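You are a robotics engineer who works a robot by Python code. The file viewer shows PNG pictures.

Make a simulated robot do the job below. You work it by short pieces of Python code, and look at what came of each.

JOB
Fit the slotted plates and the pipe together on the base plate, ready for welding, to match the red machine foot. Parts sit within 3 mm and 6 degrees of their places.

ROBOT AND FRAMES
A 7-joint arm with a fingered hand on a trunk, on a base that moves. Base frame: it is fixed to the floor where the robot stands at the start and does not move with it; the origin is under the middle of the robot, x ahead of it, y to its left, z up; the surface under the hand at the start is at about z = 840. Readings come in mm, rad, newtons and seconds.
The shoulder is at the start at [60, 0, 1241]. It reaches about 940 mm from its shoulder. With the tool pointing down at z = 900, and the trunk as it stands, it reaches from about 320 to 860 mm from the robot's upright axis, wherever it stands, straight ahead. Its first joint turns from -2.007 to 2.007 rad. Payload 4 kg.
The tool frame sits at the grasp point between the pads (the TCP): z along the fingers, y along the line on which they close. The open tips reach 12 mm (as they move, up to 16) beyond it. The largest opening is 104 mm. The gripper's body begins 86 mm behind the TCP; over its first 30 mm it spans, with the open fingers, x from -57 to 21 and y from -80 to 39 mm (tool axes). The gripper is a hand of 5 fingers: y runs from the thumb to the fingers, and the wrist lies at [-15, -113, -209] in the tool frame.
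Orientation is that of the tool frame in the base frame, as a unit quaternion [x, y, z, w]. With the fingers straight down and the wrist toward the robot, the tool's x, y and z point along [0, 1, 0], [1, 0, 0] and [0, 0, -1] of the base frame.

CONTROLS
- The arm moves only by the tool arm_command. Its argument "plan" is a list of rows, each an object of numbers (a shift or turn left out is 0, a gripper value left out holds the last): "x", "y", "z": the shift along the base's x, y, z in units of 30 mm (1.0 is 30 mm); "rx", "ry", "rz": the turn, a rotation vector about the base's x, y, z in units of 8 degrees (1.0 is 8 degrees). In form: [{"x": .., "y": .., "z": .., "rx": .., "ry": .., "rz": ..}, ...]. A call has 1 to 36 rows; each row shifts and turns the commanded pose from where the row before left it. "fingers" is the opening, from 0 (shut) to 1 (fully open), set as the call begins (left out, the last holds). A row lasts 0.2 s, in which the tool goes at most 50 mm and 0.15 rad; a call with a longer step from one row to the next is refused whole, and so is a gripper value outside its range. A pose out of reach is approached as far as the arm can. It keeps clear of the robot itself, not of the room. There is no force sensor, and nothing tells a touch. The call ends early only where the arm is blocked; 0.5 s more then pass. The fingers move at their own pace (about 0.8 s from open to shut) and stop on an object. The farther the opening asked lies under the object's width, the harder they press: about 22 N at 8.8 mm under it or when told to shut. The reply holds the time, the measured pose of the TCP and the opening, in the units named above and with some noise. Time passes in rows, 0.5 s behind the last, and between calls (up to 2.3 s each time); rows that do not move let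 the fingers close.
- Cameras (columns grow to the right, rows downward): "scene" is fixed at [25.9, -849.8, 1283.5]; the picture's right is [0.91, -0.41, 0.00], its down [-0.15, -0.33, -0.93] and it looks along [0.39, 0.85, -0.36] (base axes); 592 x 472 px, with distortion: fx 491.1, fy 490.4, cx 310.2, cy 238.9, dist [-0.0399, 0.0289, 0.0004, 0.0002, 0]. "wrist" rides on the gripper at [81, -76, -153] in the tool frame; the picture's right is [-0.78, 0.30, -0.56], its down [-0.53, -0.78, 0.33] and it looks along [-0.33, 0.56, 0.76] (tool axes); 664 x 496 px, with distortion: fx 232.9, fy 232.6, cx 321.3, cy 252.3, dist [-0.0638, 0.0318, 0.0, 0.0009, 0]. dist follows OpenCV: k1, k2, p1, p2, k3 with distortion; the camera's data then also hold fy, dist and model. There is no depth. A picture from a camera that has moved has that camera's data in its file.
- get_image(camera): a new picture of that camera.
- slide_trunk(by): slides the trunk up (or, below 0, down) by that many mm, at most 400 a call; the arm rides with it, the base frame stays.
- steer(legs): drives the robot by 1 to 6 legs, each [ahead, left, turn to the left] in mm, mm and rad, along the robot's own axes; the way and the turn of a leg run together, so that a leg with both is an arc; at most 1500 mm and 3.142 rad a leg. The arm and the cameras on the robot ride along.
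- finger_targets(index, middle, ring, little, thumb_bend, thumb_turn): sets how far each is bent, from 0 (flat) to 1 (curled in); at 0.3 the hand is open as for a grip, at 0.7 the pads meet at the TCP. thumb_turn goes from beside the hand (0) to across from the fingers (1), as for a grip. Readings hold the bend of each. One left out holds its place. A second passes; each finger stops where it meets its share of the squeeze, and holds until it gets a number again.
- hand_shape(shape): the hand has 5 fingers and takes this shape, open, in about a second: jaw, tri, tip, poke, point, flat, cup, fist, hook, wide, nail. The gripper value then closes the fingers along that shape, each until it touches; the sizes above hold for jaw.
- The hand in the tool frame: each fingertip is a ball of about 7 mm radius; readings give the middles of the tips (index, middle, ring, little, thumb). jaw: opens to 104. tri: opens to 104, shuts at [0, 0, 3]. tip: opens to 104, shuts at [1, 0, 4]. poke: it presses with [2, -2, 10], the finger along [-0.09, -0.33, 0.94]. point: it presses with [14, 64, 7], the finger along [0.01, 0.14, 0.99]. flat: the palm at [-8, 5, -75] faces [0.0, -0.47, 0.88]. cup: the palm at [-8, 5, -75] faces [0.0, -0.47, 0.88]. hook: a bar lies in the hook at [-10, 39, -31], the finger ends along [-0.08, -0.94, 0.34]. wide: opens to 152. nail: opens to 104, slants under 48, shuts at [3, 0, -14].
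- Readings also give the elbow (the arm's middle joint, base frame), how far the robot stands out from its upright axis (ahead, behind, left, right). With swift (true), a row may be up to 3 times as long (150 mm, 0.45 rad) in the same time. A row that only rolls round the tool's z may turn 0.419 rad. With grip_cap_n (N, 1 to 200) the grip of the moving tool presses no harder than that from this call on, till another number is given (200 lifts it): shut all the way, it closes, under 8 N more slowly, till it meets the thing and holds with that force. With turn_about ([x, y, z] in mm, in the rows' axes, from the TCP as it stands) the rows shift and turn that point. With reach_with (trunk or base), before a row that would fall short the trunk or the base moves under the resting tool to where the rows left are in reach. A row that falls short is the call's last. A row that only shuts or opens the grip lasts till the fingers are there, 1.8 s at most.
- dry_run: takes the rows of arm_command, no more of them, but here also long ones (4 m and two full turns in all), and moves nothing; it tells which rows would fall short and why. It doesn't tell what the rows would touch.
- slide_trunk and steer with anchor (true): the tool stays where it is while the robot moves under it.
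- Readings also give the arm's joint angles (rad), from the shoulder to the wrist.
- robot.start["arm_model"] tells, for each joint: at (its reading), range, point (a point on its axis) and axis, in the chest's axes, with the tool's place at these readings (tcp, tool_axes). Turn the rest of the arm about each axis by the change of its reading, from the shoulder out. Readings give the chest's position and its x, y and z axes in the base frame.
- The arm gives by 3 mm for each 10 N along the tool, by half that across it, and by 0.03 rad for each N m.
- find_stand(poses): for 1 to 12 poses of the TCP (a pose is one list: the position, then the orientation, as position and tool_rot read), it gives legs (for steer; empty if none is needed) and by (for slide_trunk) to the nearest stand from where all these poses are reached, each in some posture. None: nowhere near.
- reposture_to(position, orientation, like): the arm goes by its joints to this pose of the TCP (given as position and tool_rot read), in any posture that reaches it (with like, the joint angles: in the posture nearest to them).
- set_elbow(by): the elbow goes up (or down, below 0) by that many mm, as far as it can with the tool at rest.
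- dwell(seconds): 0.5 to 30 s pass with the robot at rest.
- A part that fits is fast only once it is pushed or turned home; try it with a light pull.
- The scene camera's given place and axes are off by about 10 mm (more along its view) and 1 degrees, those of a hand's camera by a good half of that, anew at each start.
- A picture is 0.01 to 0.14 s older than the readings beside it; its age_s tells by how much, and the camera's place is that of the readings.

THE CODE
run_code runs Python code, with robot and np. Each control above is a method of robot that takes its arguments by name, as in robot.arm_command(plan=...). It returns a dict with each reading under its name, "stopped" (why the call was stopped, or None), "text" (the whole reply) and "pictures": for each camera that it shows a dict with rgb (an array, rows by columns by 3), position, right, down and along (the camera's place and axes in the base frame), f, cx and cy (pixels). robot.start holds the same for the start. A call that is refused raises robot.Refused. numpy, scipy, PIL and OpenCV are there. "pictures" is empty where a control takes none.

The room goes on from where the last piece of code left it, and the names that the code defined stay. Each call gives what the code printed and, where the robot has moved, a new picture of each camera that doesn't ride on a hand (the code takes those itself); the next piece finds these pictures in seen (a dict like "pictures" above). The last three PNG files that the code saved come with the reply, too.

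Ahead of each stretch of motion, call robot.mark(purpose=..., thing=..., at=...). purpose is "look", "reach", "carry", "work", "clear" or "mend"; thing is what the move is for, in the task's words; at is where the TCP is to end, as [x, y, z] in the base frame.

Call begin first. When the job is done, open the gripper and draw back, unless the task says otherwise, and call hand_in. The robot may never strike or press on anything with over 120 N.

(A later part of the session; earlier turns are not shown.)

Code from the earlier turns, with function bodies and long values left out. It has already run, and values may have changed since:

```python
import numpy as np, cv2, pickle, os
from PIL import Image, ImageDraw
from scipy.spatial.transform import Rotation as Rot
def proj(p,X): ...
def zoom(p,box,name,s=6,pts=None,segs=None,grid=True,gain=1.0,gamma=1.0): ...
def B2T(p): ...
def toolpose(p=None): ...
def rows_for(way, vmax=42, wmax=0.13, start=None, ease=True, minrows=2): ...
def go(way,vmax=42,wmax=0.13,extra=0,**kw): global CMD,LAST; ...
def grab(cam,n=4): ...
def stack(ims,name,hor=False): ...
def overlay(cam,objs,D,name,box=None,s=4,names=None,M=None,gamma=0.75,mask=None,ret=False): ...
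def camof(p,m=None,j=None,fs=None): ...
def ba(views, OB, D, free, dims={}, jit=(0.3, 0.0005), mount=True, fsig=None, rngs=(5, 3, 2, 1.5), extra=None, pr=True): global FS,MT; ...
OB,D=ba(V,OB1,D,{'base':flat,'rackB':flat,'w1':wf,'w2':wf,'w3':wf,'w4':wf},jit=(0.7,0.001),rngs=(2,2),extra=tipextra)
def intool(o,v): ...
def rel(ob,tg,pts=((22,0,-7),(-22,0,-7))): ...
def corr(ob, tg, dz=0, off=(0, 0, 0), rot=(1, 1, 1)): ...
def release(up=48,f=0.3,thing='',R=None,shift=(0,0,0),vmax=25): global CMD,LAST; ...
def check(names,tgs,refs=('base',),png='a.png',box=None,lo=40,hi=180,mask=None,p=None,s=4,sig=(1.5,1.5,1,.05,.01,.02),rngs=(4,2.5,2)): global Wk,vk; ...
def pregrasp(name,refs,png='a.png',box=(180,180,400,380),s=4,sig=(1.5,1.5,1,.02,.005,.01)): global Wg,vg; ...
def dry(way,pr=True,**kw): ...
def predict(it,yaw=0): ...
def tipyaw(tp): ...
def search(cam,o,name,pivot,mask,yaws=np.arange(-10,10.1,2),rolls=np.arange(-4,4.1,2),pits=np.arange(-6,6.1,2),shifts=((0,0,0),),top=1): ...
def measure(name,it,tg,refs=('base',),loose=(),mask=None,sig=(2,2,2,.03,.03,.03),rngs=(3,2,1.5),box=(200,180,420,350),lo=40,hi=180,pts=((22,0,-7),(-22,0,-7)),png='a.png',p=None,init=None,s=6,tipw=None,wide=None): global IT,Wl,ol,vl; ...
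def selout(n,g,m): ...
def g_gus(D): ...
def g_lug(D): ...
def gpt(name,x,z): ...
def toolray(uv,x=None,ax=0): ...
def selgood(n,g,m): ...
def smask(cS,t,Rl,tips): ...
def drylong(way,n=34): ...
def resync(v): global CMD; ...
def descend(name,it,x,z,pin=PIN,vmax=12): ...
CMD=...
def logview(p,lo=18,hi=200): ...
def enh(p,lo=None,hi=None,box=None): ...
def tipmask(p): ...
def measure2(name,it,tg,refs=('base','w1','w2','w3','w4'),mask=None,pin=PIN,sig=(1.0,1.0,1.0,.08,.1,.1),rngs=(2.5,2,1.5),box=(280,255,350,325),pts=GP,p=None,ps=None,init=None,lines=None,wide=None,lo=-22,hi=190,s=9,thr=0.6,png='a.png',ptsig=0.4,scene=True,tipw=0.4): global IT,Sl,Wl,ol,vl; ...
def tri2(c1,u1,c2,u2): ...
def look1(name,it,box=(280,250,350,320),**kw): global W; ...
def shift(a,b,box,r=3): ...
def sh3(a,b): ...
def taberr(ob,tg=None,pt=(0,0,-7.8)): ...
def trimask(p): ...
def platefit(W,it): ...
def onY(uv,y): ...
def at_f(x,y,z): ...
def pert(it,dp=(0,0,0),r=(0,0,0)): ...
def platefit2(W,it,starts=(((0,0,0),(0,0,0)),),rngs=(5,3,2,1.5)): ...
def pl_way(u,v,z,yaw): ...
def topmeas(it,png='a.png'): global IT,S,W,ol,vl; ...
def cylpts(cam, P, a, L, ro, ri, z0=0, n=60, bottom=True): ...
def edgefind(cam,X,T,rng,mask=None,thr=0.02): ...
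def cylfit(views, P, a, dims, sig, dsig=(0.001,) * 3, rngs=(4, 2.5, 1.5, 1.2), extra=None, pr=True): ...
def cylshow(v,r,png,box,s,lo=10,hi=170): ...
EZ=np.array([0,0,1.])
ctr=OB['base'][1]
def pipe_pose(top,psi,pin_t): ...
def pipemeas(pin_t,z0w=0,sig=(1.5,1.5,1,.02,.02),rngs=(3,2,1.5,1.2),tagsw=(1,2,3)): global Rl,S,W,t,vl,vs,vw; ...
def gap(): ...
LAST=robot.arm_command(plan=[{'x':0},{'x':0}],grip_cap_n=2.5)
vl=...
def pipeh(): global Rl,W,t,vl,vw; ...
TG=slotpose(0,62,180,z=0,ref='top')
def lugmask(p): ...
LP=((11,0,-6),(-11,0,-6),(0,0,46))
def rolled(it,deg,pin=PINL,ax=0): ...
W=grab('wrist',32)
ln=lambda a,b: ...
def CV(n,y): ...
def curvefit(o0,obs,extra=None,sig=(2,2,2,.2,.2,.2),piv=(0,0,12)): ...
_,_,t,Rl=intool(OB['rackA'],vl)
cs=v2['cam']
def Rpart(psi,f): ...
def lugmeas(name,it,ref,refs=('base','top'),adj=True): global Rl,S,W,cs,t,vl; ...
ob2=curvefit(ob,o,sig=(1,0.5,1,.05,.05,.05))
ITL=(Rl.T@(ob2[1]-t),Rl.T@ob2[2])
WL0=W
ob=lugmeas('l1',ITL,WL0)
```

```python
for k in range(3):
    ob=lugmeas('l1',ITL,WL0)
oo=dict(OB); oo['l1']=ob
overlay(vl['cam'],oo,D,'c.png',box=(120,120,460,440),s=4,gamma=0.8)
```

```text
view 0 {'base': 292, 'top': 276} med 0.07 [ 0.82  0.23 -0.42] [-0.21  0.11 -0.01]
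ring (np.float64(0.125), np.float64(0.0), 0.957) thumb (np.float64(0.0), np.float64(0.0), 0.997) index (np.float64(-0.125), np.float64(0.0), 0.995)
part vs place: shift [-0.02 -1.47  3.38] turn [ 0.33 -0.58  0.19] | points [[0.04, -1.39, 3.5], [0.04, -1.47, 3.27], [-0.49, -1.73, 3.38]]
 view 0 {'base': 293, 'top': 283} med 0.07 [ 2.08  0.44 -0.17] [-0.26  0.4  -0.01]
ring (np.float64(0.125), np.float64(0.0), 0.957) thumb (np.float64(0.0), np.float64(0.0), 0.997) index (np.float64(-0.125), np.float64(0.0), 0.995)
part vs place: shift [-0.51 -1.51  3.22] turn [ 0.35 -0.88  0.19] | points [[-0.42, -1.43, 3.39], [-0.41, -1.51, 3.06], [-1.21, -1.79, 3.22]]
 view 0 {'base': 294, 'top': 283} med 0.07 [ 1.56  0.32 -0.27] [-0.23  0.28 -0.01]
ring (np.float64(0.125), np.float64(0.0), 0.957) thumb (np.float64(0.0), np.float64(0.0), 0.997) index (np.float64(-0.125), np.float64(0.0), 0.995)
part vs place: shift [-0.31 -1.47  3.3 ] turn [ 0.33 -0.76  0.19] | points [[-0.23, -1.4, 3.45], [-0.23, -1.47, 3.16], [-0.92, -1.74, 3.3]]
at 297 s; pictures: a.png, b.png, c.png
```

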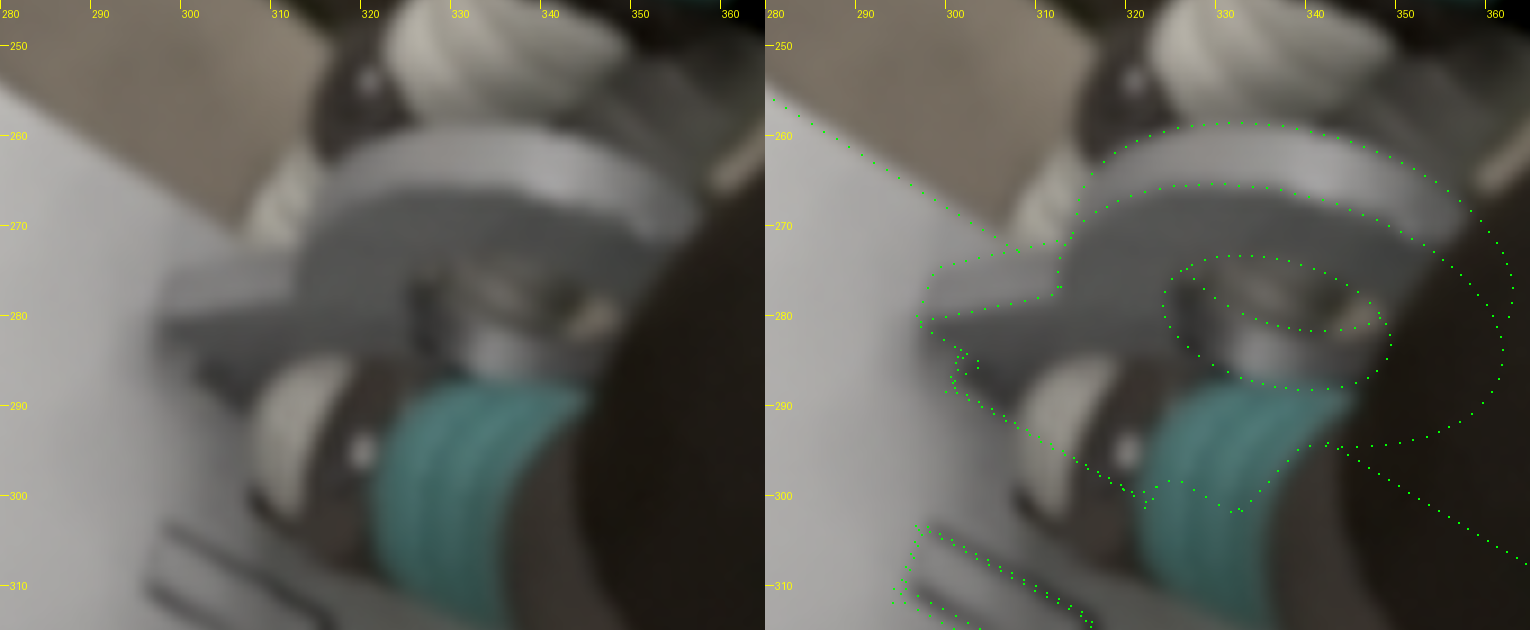

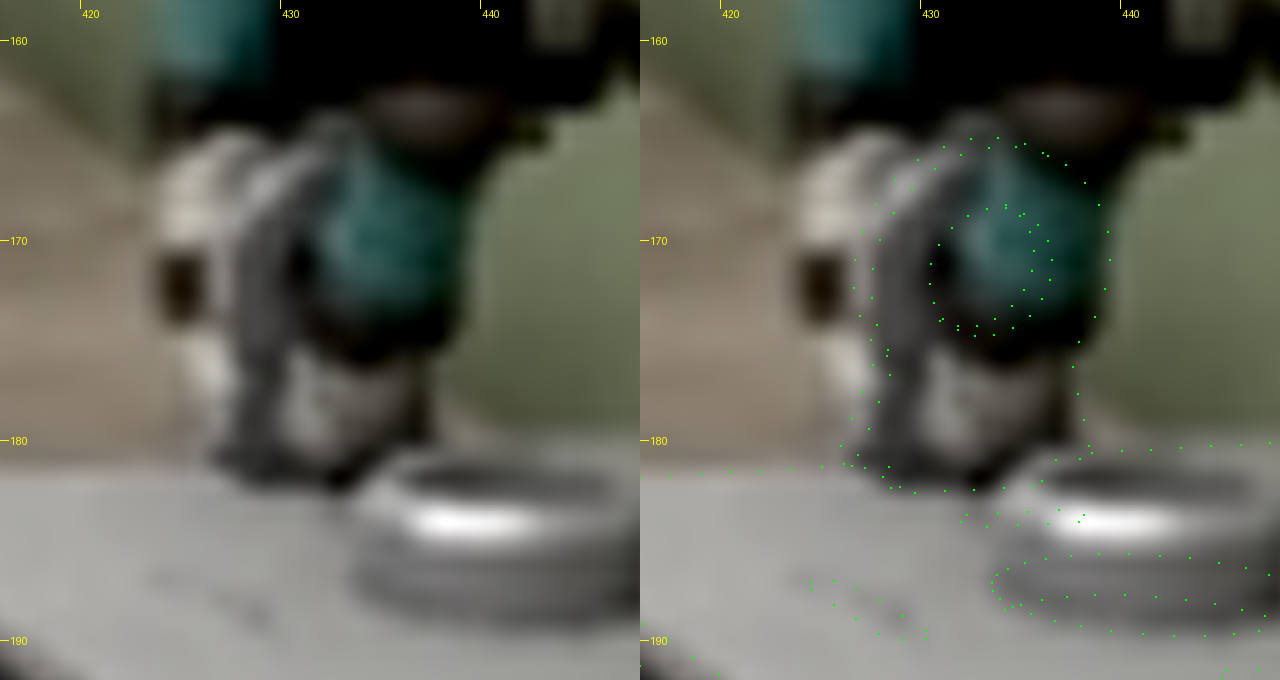

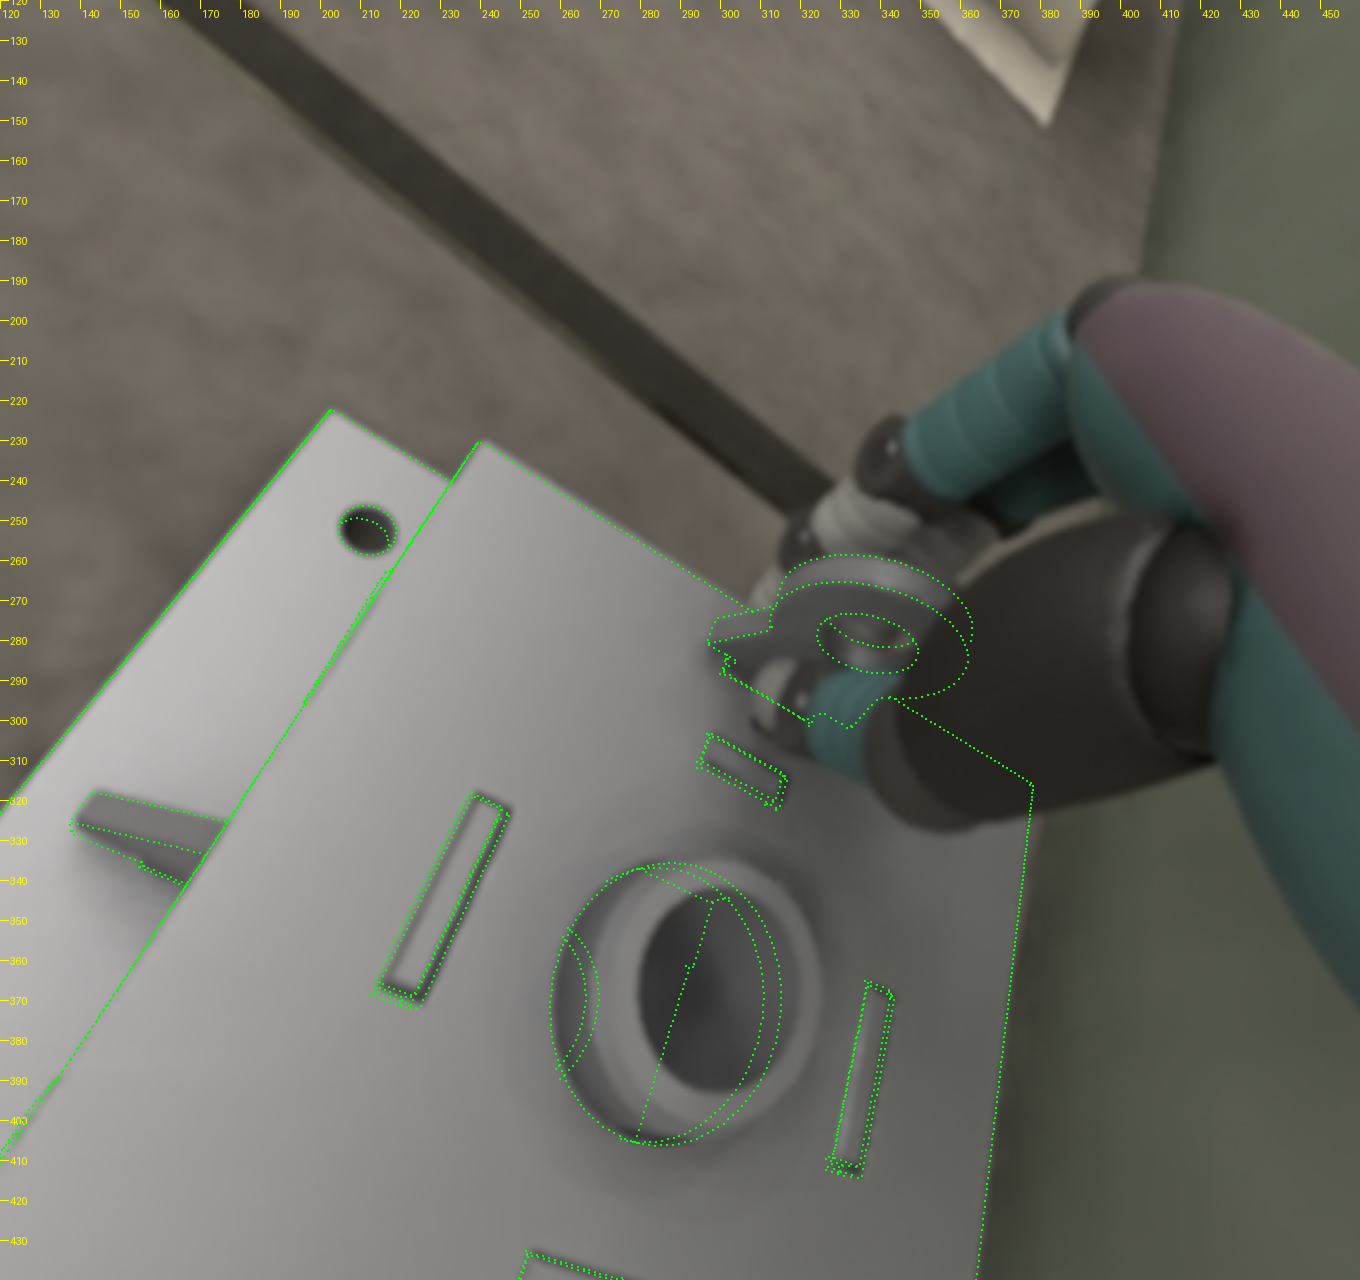

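```python
go([(CMD[0]+TG[1]@np.array([0,0.9,-2.3]),CMD[1])],vmax=1.3,wmax=0.02)
ob=lugmeas('l1',ITL,WL0); print(taberr(ob))
```

```text
rows 2 stopped None | err [-0.87 -0.92  0.74] [0.01 0.21 0.14] | at [769.68 553.54 938.93] grip 0.6 q [0.19, 1.271, 0.4, 1.033, 0.497, 0.819, -1.758]
 view 0 {'base': 293, 'top': 291} med 0.07 [ 1.05 -1.17 -0.14] [-0.02  0.45 -0.01]
ring (np.float64(0.125), np.float64(0.125), 0.955) thumb (np.float64(0.0), np.float64(0.0), 0.996) index (np.float64(-0.125), np.float64(0.125), 0.995)
part vs place: shift [-0.57 -0.04  2.5 ] turn [ 0.11 -0.91  0.13] | points [[-0.47, -0.0, 2.68], [-0.47, -0.05, 2.33], [-1.3, -0.13, 2.5]]
[-0.44 -0.02  2.51]
at 298 s; pictures: scene, a.png, b.png
```

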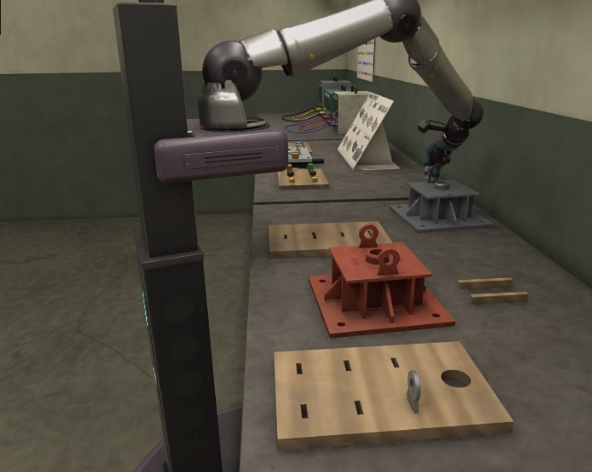

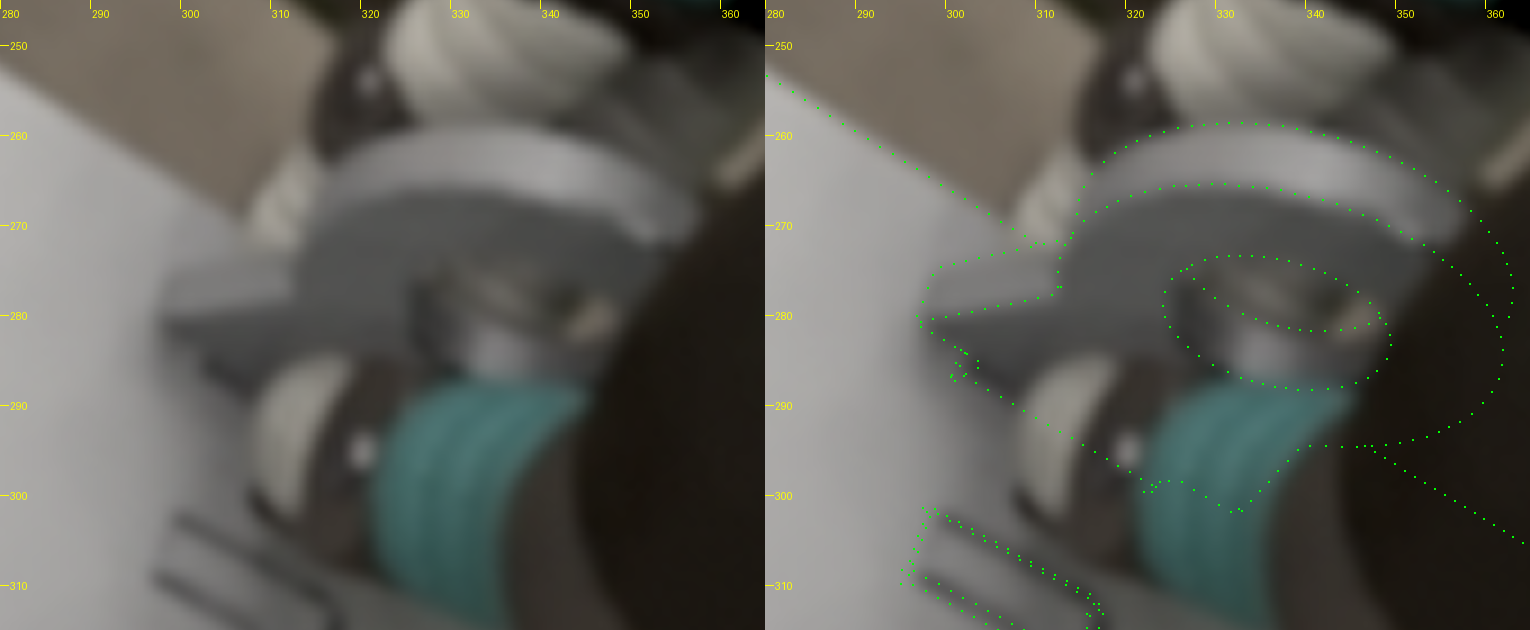

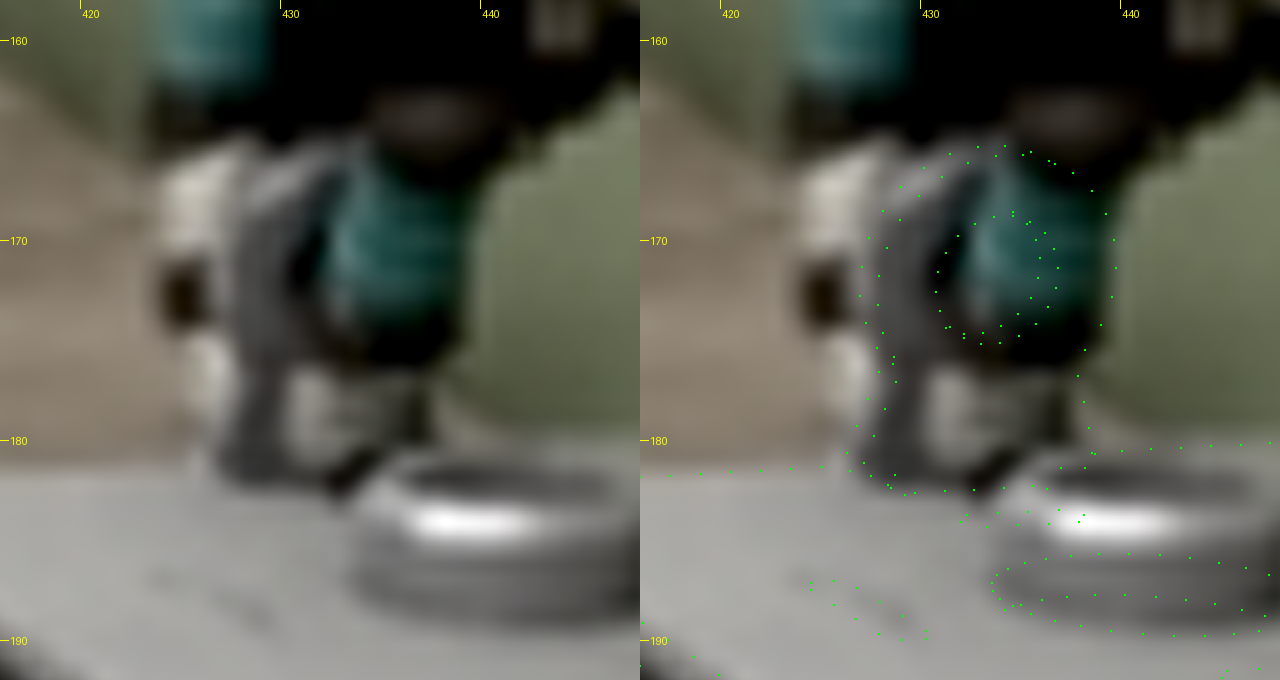

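```python
go([(CMD[0]+TG[1]@np.array([0,0,-1.7]),CMD[1])],vmax=1.3,wmax=0.02)
ob=lugmeas('l1',ITL,WL0); print(taberr(ob))
r=LAST; tp=np.array(r['fingertips']); print(((tp@Rl.T+t)-TG[0])@TG[1])
```

```text
rows 2 stopped None | err [-2.41 -0.8   2.98] [0.08 0.2  0.23] | at [768.14 553.66 939.47] grip 0.6 q [0.188, 1.274, 0.398, 1.026, 0.496, 0.824, -1.756]
 view 0 {'base': 294, 'top': 265} med 0.06 [ 0.73 -0.33 -1.05] [-0.23 -0.01 -0.05]
ring (np.float64(0.125), np.float64(0.125), 0.959) thumb (np.float64(-0.125), np.float64(-0.25), 0.994) index (np.float64(-0.125), np.float64(0.0), 0.994)
part vs place: shift [-0.04 -0.46  2.26] turn [ 0.3  -0.46  0.18] | points [[0.01, -0.39, 2.35], [0.01, -0.46, 2.17], [-0.41, -0.69, 2.26]]
[ 0.03 -0.42  2.26]
[[ 10.07  -7.35  11.93]
 [ -8.73  -6.18  11.72]
 [-25.67  10.06  79.43]
 [-38.25  11.94  84.88]
 [  1.71   9.17  12.03]]
at 298 s; pictures: scene, a.png, b.png
```

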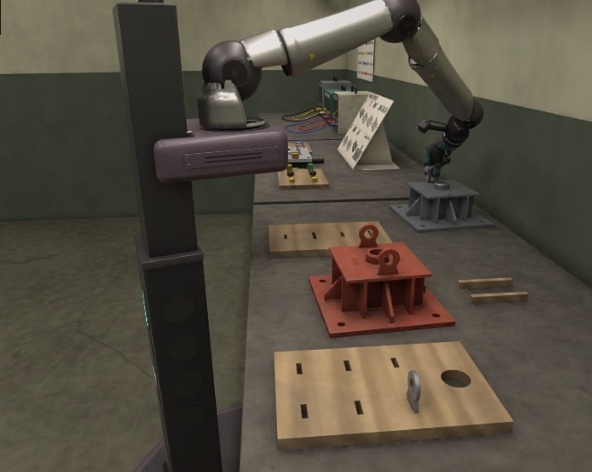

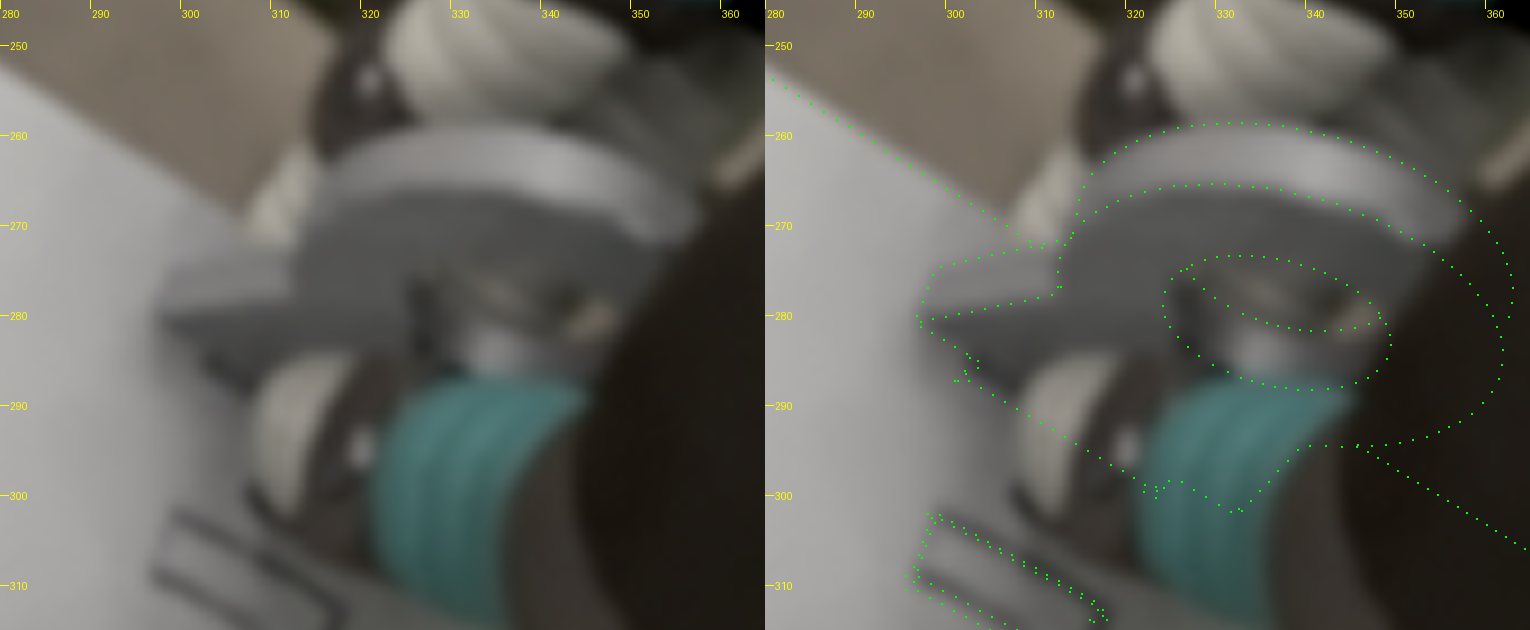

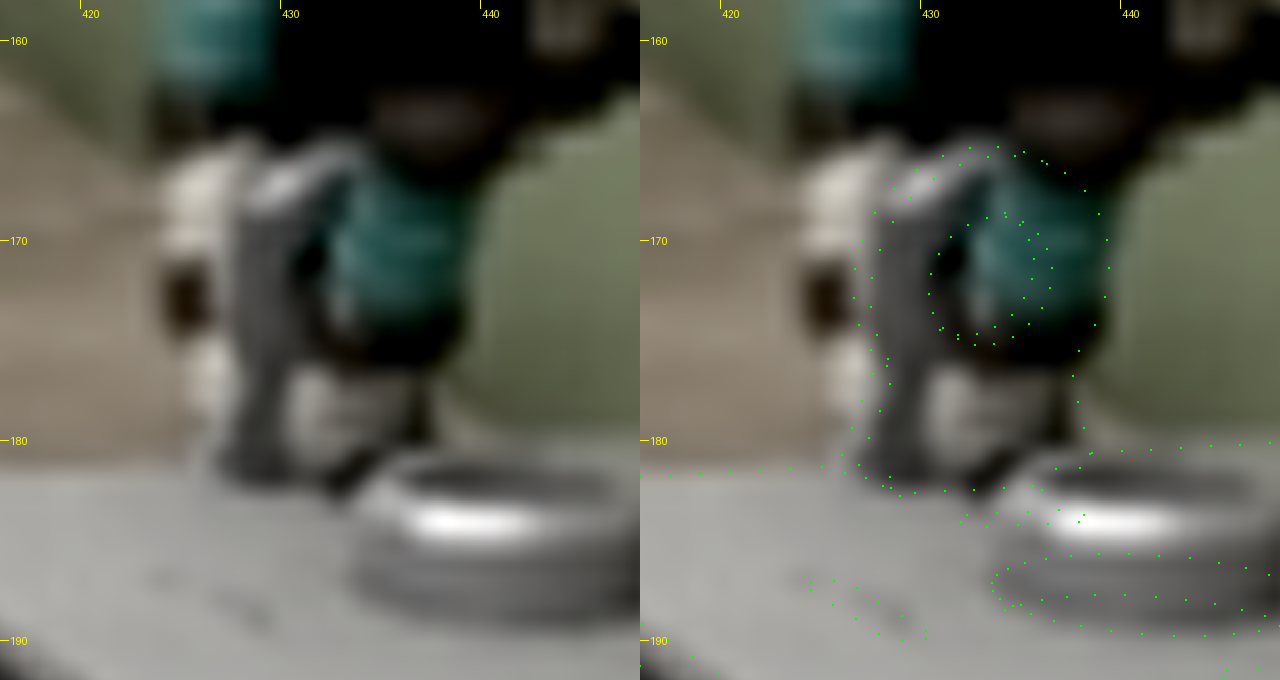

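```python
e=CMD[0]+[0,0,66]
robot.mark(purpose='clear',thing='lifting lug',at=e.round().tolist())
rows,end=rows_for([(CMD[0]+[0,0,40],CMD[1]),(e,CMD[1])],16)
rows0=[{'z':1.5/30},{'x':0}]
r=robot.arm_command(plan=rows0+rows,fingers=0.19); LAST=r; CMD=[end[0]+[0,0,1.5],end[1]]
print(r['stopped'],r['grip_width'],B2T(toolpose()[0]-CMD[0]))
OB['l1']=('lug',*TG)
W=grab('wrist',24); S=grab('scene',24)
m=trimask(W); c=camof(W); X,_,_=cylpts(c,ctr+[0,0,92.],EZ,17,22.5,15); cv2.fillConvexPoly(m,cv2.convexHull(proj(c,X).astype(np.int32)),1)
oo=dict(OB); vl=dict(p=W,mask=m,names=['base','top']); ba([vl],oo,D,{},jit=(3,0.004),mount=False,rngs=(8,5,3,1.5))
q=proj(vl['cam'],TG[0]+[0,0,20])[0].astype(int); box=(q[0]-35,q[1]-30,q[0]+35,q[1]+30); print(box)
e=enh(vl['cam'],20,170,box); im1=overlay(e,oo,D,'a.png',box=box,s=11,gamma=0.8,ret=True); zoom(e,box,'a.png',s=11,gamma=0.8); stack([Image.open('a.png').copy(),im1],'a.png',True)
q=proj(cs,TG[0]+[0,0,20])[0].astype(int); box=(q[0]-16,q[1]-16,q[0]+16,q[1]+18); c2=dict(cs); c2['rgb']=S['rgb']; e=enh(c2,25,130,box); im1=overlay(e,oo,D,'b.png',box=box,s=20,gamma=0.8,ret=True,names=['l1','top']); zoom(e,box,'b.png',s=20,gamma=0.8); stack([Image.open('b.png').copy(),im1],'b.png',True)
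```

```text
None 20.8 [-2.3  -0.87  0.63]
 view 0 {'base': 207, 'top': 314} med 0.10 [ 0.09 -1.93 -1.84] [ 0.14 -0.01 -0.07]
(np.int64(254), np.int64(272), np.int64(324), np.int64(332))
at 300 s; pictures: scene, a.png, b.png
```

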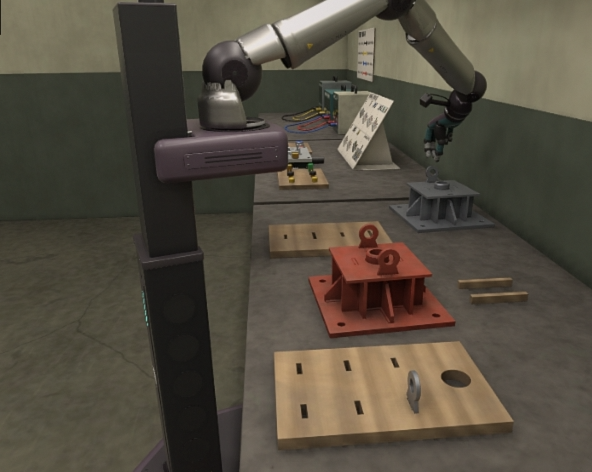

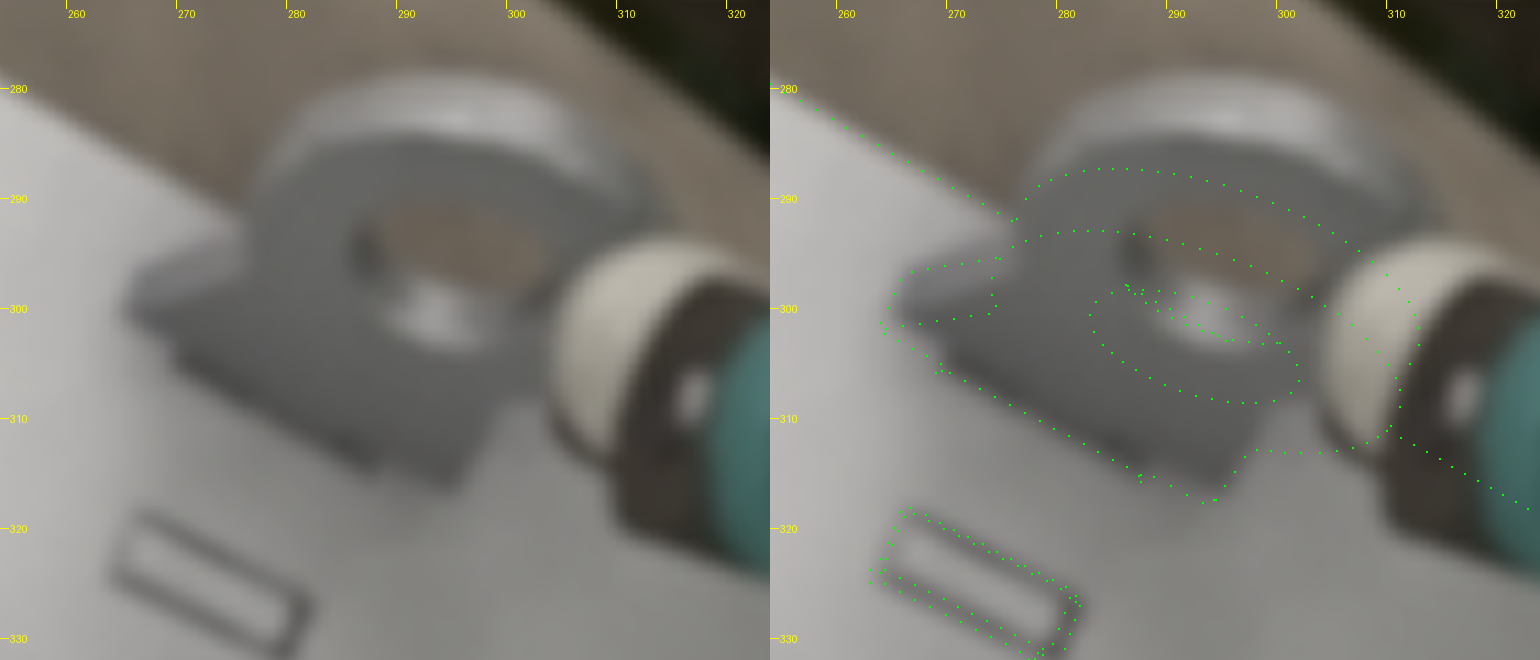

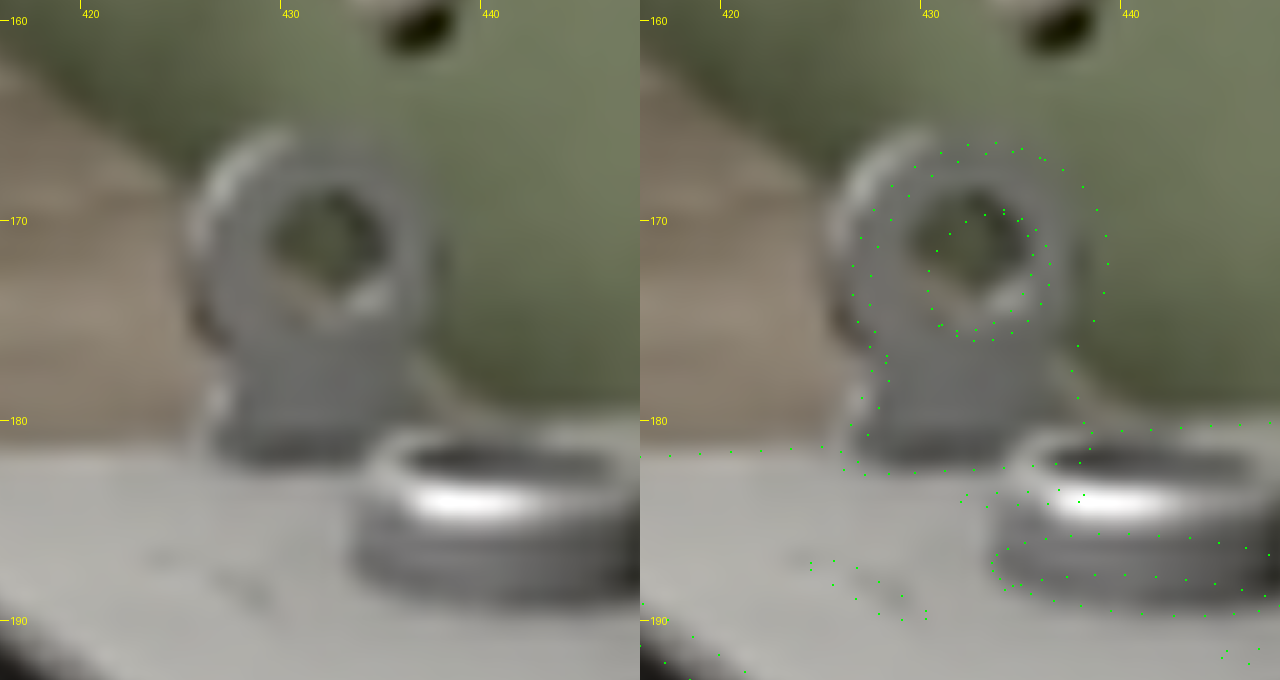

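```python
cw=vl['cam']; f=lambda L:[(254+x/11,272+y/11) for x,y in L]
o=[(cw,'ring',-3,f([(330,92),(400,70),(480,68),(560,92),(630,150),(670,205),(250,190),(280,130)])),
(cw,'ring',3,f([(330,148),(420,133),(520,150),(600,200)])),
(cw,'hole',3,f([(348,245),(390,205),(460,205),(420,345),(470,352)])),
(cw,'side+',3,f([(150,312),(230,278)])),(cw,'side-',3,f([(475,455),(490,420)])),(cw,'shoulder',3,f([(140,328),(430,487)])),
(c2,'hole',3,[(429.3,172),(435.5,171.5),(432.5,168.3)]),(c2,'ring',-3,[(425.3,170.5),(427,167)])]
o0=('lug',TG[0]+[0,0,1],TG[1]@Rot.from_euler('x',12,degrees=True).as_matrix())
ob3=curvefit(o0,o,sig=(1,1,2,.2,.1,.05),piv=(0,0,0)); rel(ob3,TG,LP)
oo=dict(OB); oo['l1']=ob3
box=(254,272,324,332); e=enh(cw,20,170,box); overlay(e,oo,D,'a.png',box=box,s=14,gamma=0.8)
box=(416,159,448,193); e=enh(c2,25,130,box); overlay(e,oo,D,'b.png',box=box,s=20,gamma=0.8,names=['l1','top'])
print({k:v for k,v in D.items()})
```

```text
res [-0.2 -0.6 -1.1 -1.1 -0.2 -0.3 -0.8  0.   0.6  0.3  0.1  0.7  0.2 -0.2  0.  -0.9 -0.7  0.3  0.1 -0.1 -0.3  0.7  0.   0.  -0.1  0.1 -0.3 -0.3] x [0.59 0.71 1.46 0.94 0.62 0.36] sd [0.45 0.62 0.73 0.7  0.73 1.04]
part vs place: shift [0.59 0.39 2.58] turn [12.94  0.58  0.42] | points [[0.52, 1.83, 2.63], [0.53, 1.64, 2.83], [1.09, -9.91, 1.41]]
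{'B': 220, 'Bt': 8, 'Bh': 38.8, 'hp': 85, 'hd': 14, 's': 42, 'sw': 6.8, 'sl': 44.8, 'ss': 28.8, 'gs': 71.8, 'gl': 24.8, 'T': 150, 'Tt': 6, 'Th': 43.4, 'tw': 6.8, 'tl': 30.8, 'ts': 18.8, 'ls': 62, 'll': 22.8, 'L': 150, 'H': 70, 'ww': 7.0, 'btl': 44, 'bts': 28, 'ttl': 30, 'tts': 18, 'bd': 7.8, 'td': 6, 'hu': 35.5, 'hl': 34.5, 't': 6, 'rBu': 290, 'rBv': 180, 'rAu': 290, 'rAv': 180, 'rt': 16, 'gL': 52, 'gtab': 24, 'gd': 7.8, 'gH': 56, 'gtop': 14, 'gtoe': 13.5, 'lR': 18.4, 'lh': 28.2, 'lw': 37, 'ltab': 22, 'ld': 6, 'lD': 19}
at 300 s; pictures: a.png, b.png
```

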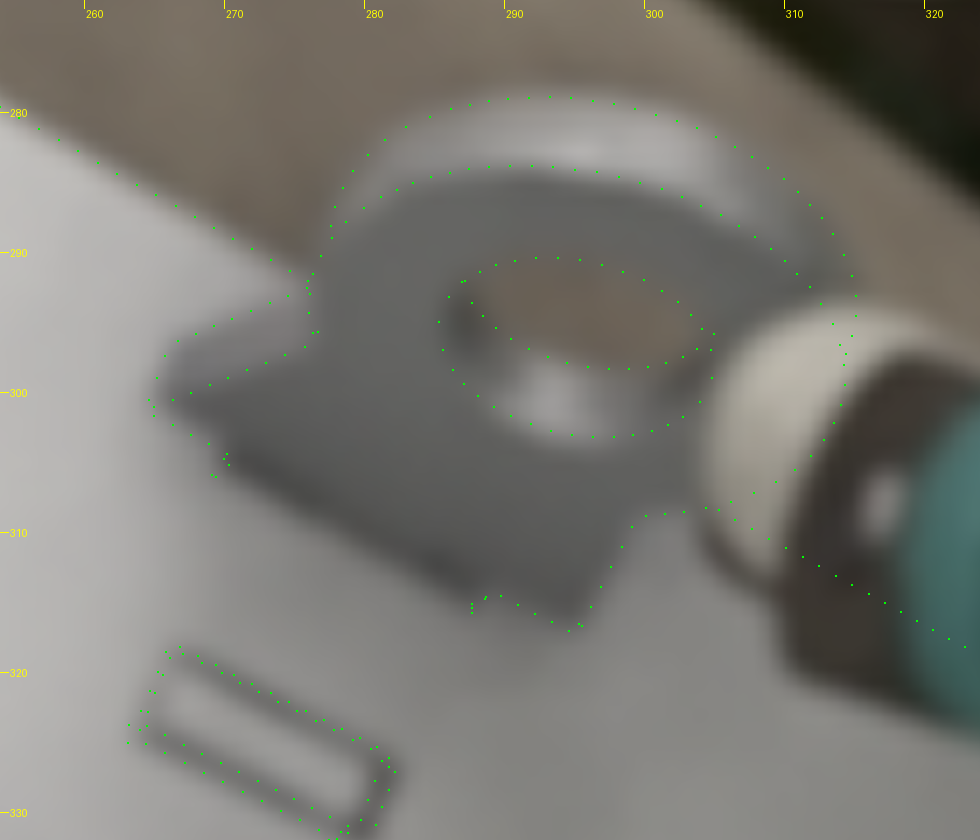

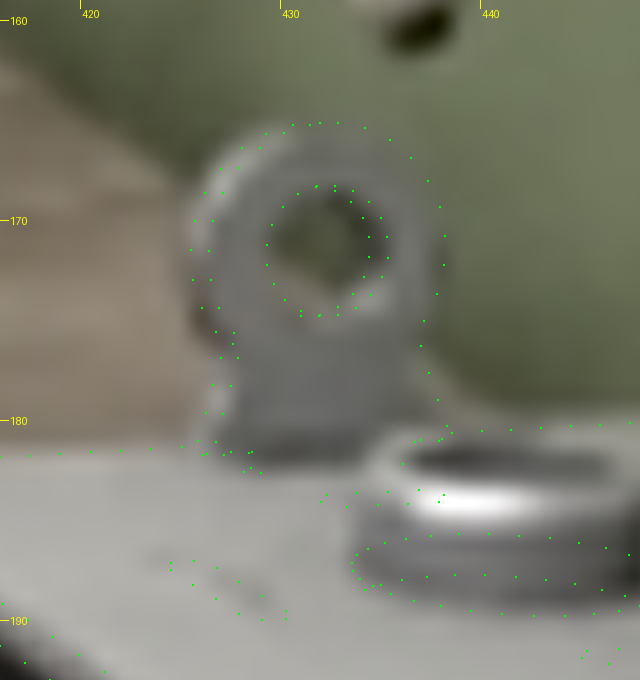

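```python
_,_,t,Rl=intool(OB['base'],vl)
tp=np.array(LAST['fingertips']); TP=((tp@Rl.T+t)-TG[0])@TG[1]; print(tp); print(TP)
print('tool in lug frame',(t-TG[0])@TG[1], 'cmd-t',(CMD[0]-t)@TG[1])
for z in (34,38,42,46):
    print(z,((ob3[1]+ob3[2]@np.array([0,-3,z]))-TG[0])@TG[1],((ob3[1]+ob3[2]@np.array([0,3,z]))-TG[0])@TG[1])
```

```text
[[  8.1  16.1   4.6]
 [ -8.1  16.8   3.8]
 [-24.8  -6.9 -54.8]
 [-37.2  -7.5 -61.8]
 [  0.1 -17.5   2.9]]
[[  8.91 -16.45  77.5 ]
 [ -7.3  -17.01  78.15]
 [-24.63  12.39 133.91]
 [-37.11  13.72 140.66]
 [  1.04  17.18  75.78]]
tool in lug frame [ 0.83  0.05 80.38] cmd-t [-2.31 -2.3   0.94]
34 [  0.98 -10.15  35.04] [ 0.94 -4.3  36.39]
38 [  1.02 -11.04  38.94] [ 0.98 -5.2  40.28]
42 [  1.06 -11.94  42.84] [ 1.03 -6.09 44.18]
46 [  1.11 -12.83  46.74] [ 1.07 -6.99 48.08]
at 300 s; pictures: none, as the robot has not moved
```

```python
C0=CMD[0].copy(); L=lambda x,y,z:(C0+TG[1]@np.array([x,y,z],float),CMD[1])
robot.mark(purpose='mend',thing='lifting lug',at=L(-0.5,7,-38)[0].round().tolist())
rows1,end=rows_for([L(-0.5,-7,-16),L(-0.5,-6.5,-38)],11)
CMD=list(end)
rows2,end=rows_for([L(-0.5,7,-38)],2.2)
r=robot.arm_command(plan=rows1+rows2); LAST=r; CMD=list(end); print(len(rows1),len(rows2),r['stopped'])
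def lugview(name,tg,o=None,s=11):
    global W,S,vl,t,Rl,c2,TP
    W=grab('wrist',24); S=grab('scene',24)
    m=trimask(W); c=camof(W); X,_,_=cylpts(c,ctr+[0,0,92.],EZ,17,22.5,15); cv2.fillConvexPoly(m,cv2.convexHull(proj(c,X).astype(np.int32)),1)
    X=np.array([[x,y,z] for x in(-20,20) for y in(-14,14) for z in (0,50)],float)@tg[1].T+tg[0]; cv2.fillConvexPoly(m,cv2.convexHull(proj(c,X).astype(np.int32)),1)
    oo=dict(OB); oo[name]=o or ('lug',*tg); vl=dict(p=W,mask=m,names=['base','top']); ba([vl],oo,D,{},jit=(3,0.004),mount=False,rngs=(8,5,3,1.5))
    _,_,t,Rl=intool(OB['base'],vl); TP=((np.array(LAST['fingertips'])@Rl.T+t)-tg[0])@tg[1]; print('tips',TP[[0,1,4]].round(1).tolist())
    q=proj(vl['cam'],tg[0]+[0,0,20])[0].astype(int); box=(q[0]-35,q[1]-30,q[0]+35,q[1]+30); print([int(b) for b in box])
    e=enh(vl['cam'],20,170,box); im1=overlay(e,oo,D,'a.png',box=box,s=s,gamma=0.8,ret=True); zoom(e,box,'a.png',s=s,gamma=0.8); stack([Image.open('a.png').copy(),im1],'a.png',True)
    q=proj(cs,tg[0]+[0,0,20])[0].astype(int); box=(q[0]-16,q[1]-16,q[0]+16,q[1]+18); c2=dict(cs); c2['rgb']=S['rgb']; e=enh(c2,25,130,box); im1=overlay(e,oo,D,'b.png',box=box,s=20,gamma=0.8,ret=True,names=[name,'top']); zoom(e,box,'b.png',s=20,gamma=0.8); stack([Image.open('b.png').copy(),im1],'b.png',True)
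lugview('l1',TG)
```

```text
6 8 None
 view 0 {'base': 228, 'top': 301} med 0.14 [ 2.   -0.97 -0.65] [ 0.04  0.32 -0.11]
tips [[7.8, -8.3, 40.4], [-8.4, -8.9, 40.9], [-0.0, 25.3, 38.5]]
[276, 254, 346, 314]
at 303 s; pictures: scene, a.png, b.png
```

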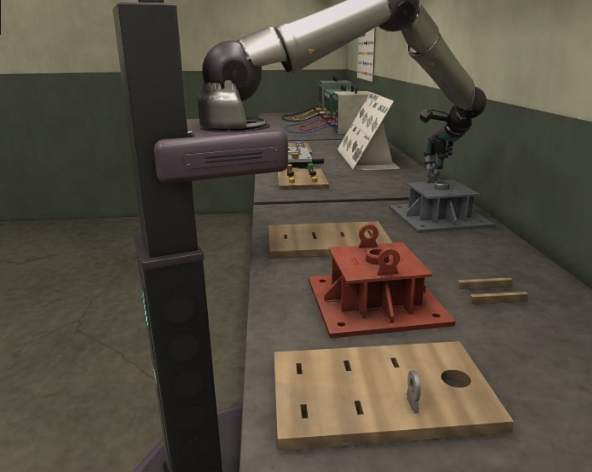

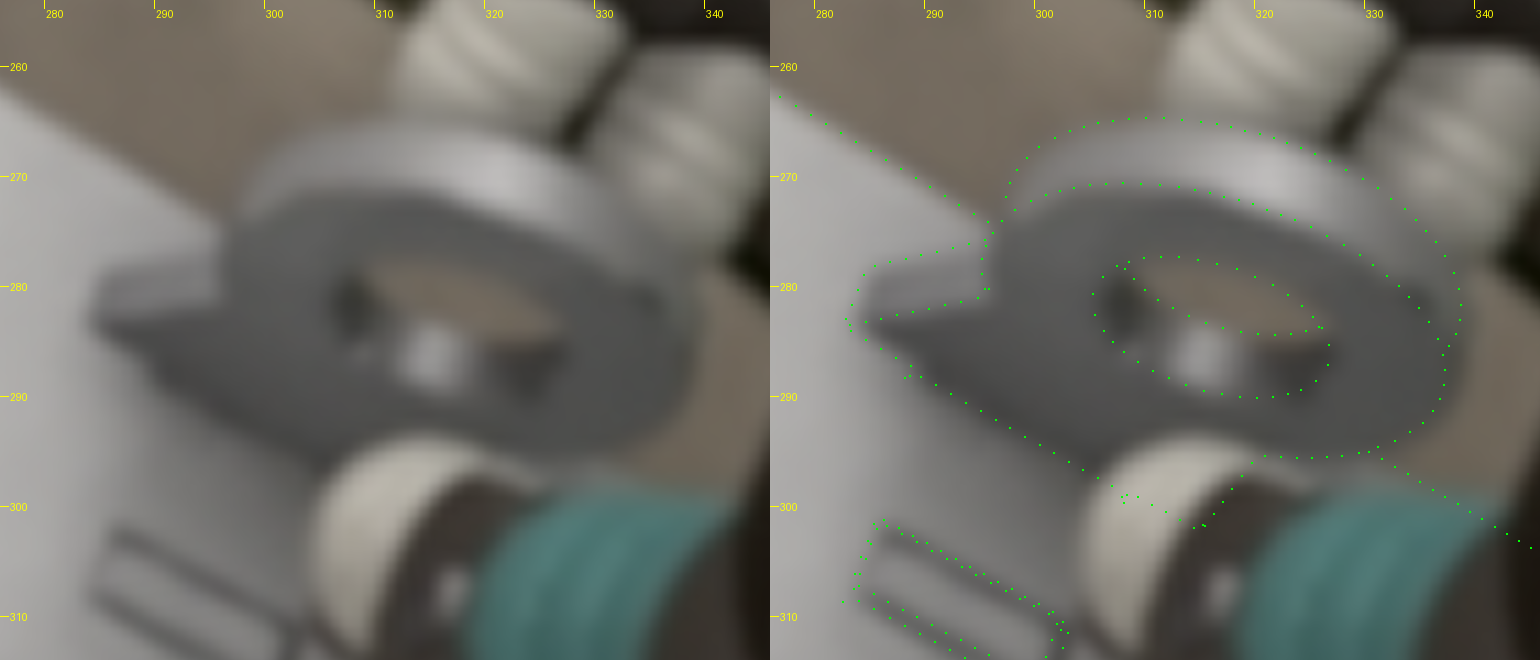

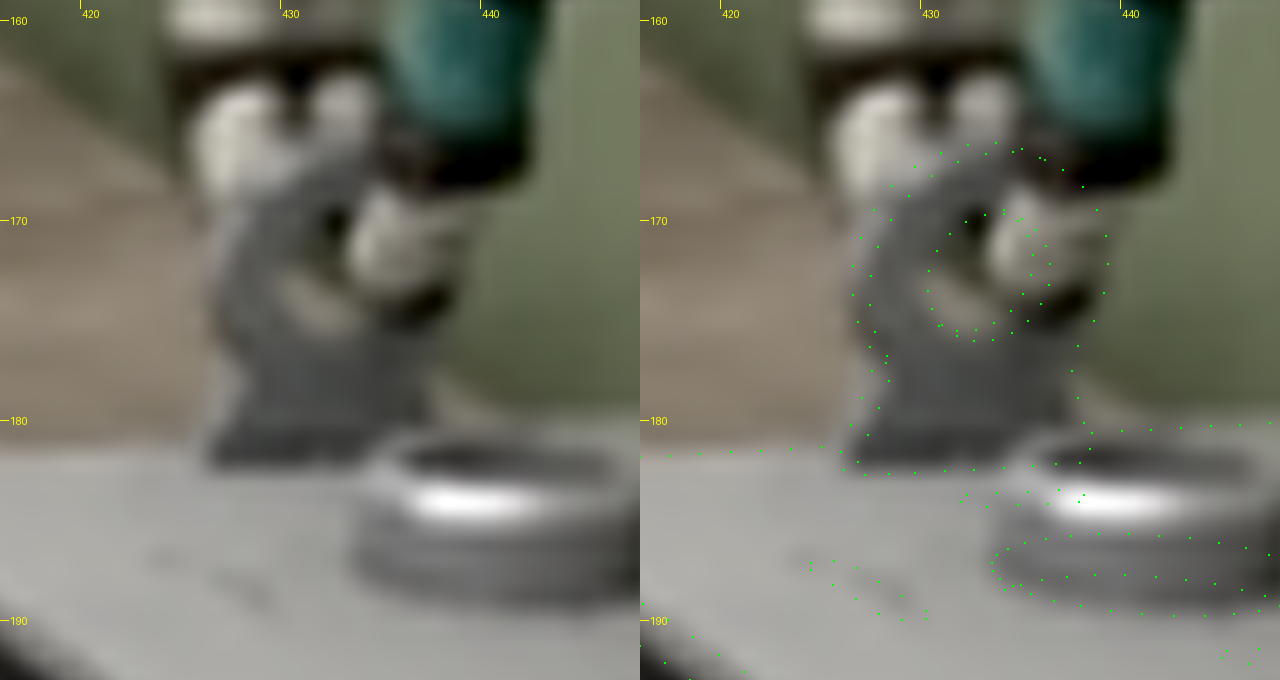

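```python
robot.mark(purpose='clear',thing='lifting lug',at=L(-0.5,-1,4)[0].round().tolist())
go([L(-0.5,2,-36),L(-0.5,0,-22),L(-0.5,-1,4)],vmax=12)
lugview('l1',TG)
```

```text
rows 6 stopped None | err [-2.1  -1.15 -1.38] [-0.05  0.16  0.16] | at [ 768.84  554.36 1006.61] grip 20.8 q [0.187, 1.134, 0.384, 1.075, 0.503, 0.885, -1.684]
 view 0 {'base': 225, 'top': 311} med 0.10 [ 0.81 -1.23  0.23] [-0.1   0.06  0.02]
tips [[7.8, -17.3, 81.0], [-8.4, -17.9, 81.6], [-0.0, 16.3, 79.4]]
[251, 274, 321, 334]
at 305 s; pictures: scene, a.png, b.png
```

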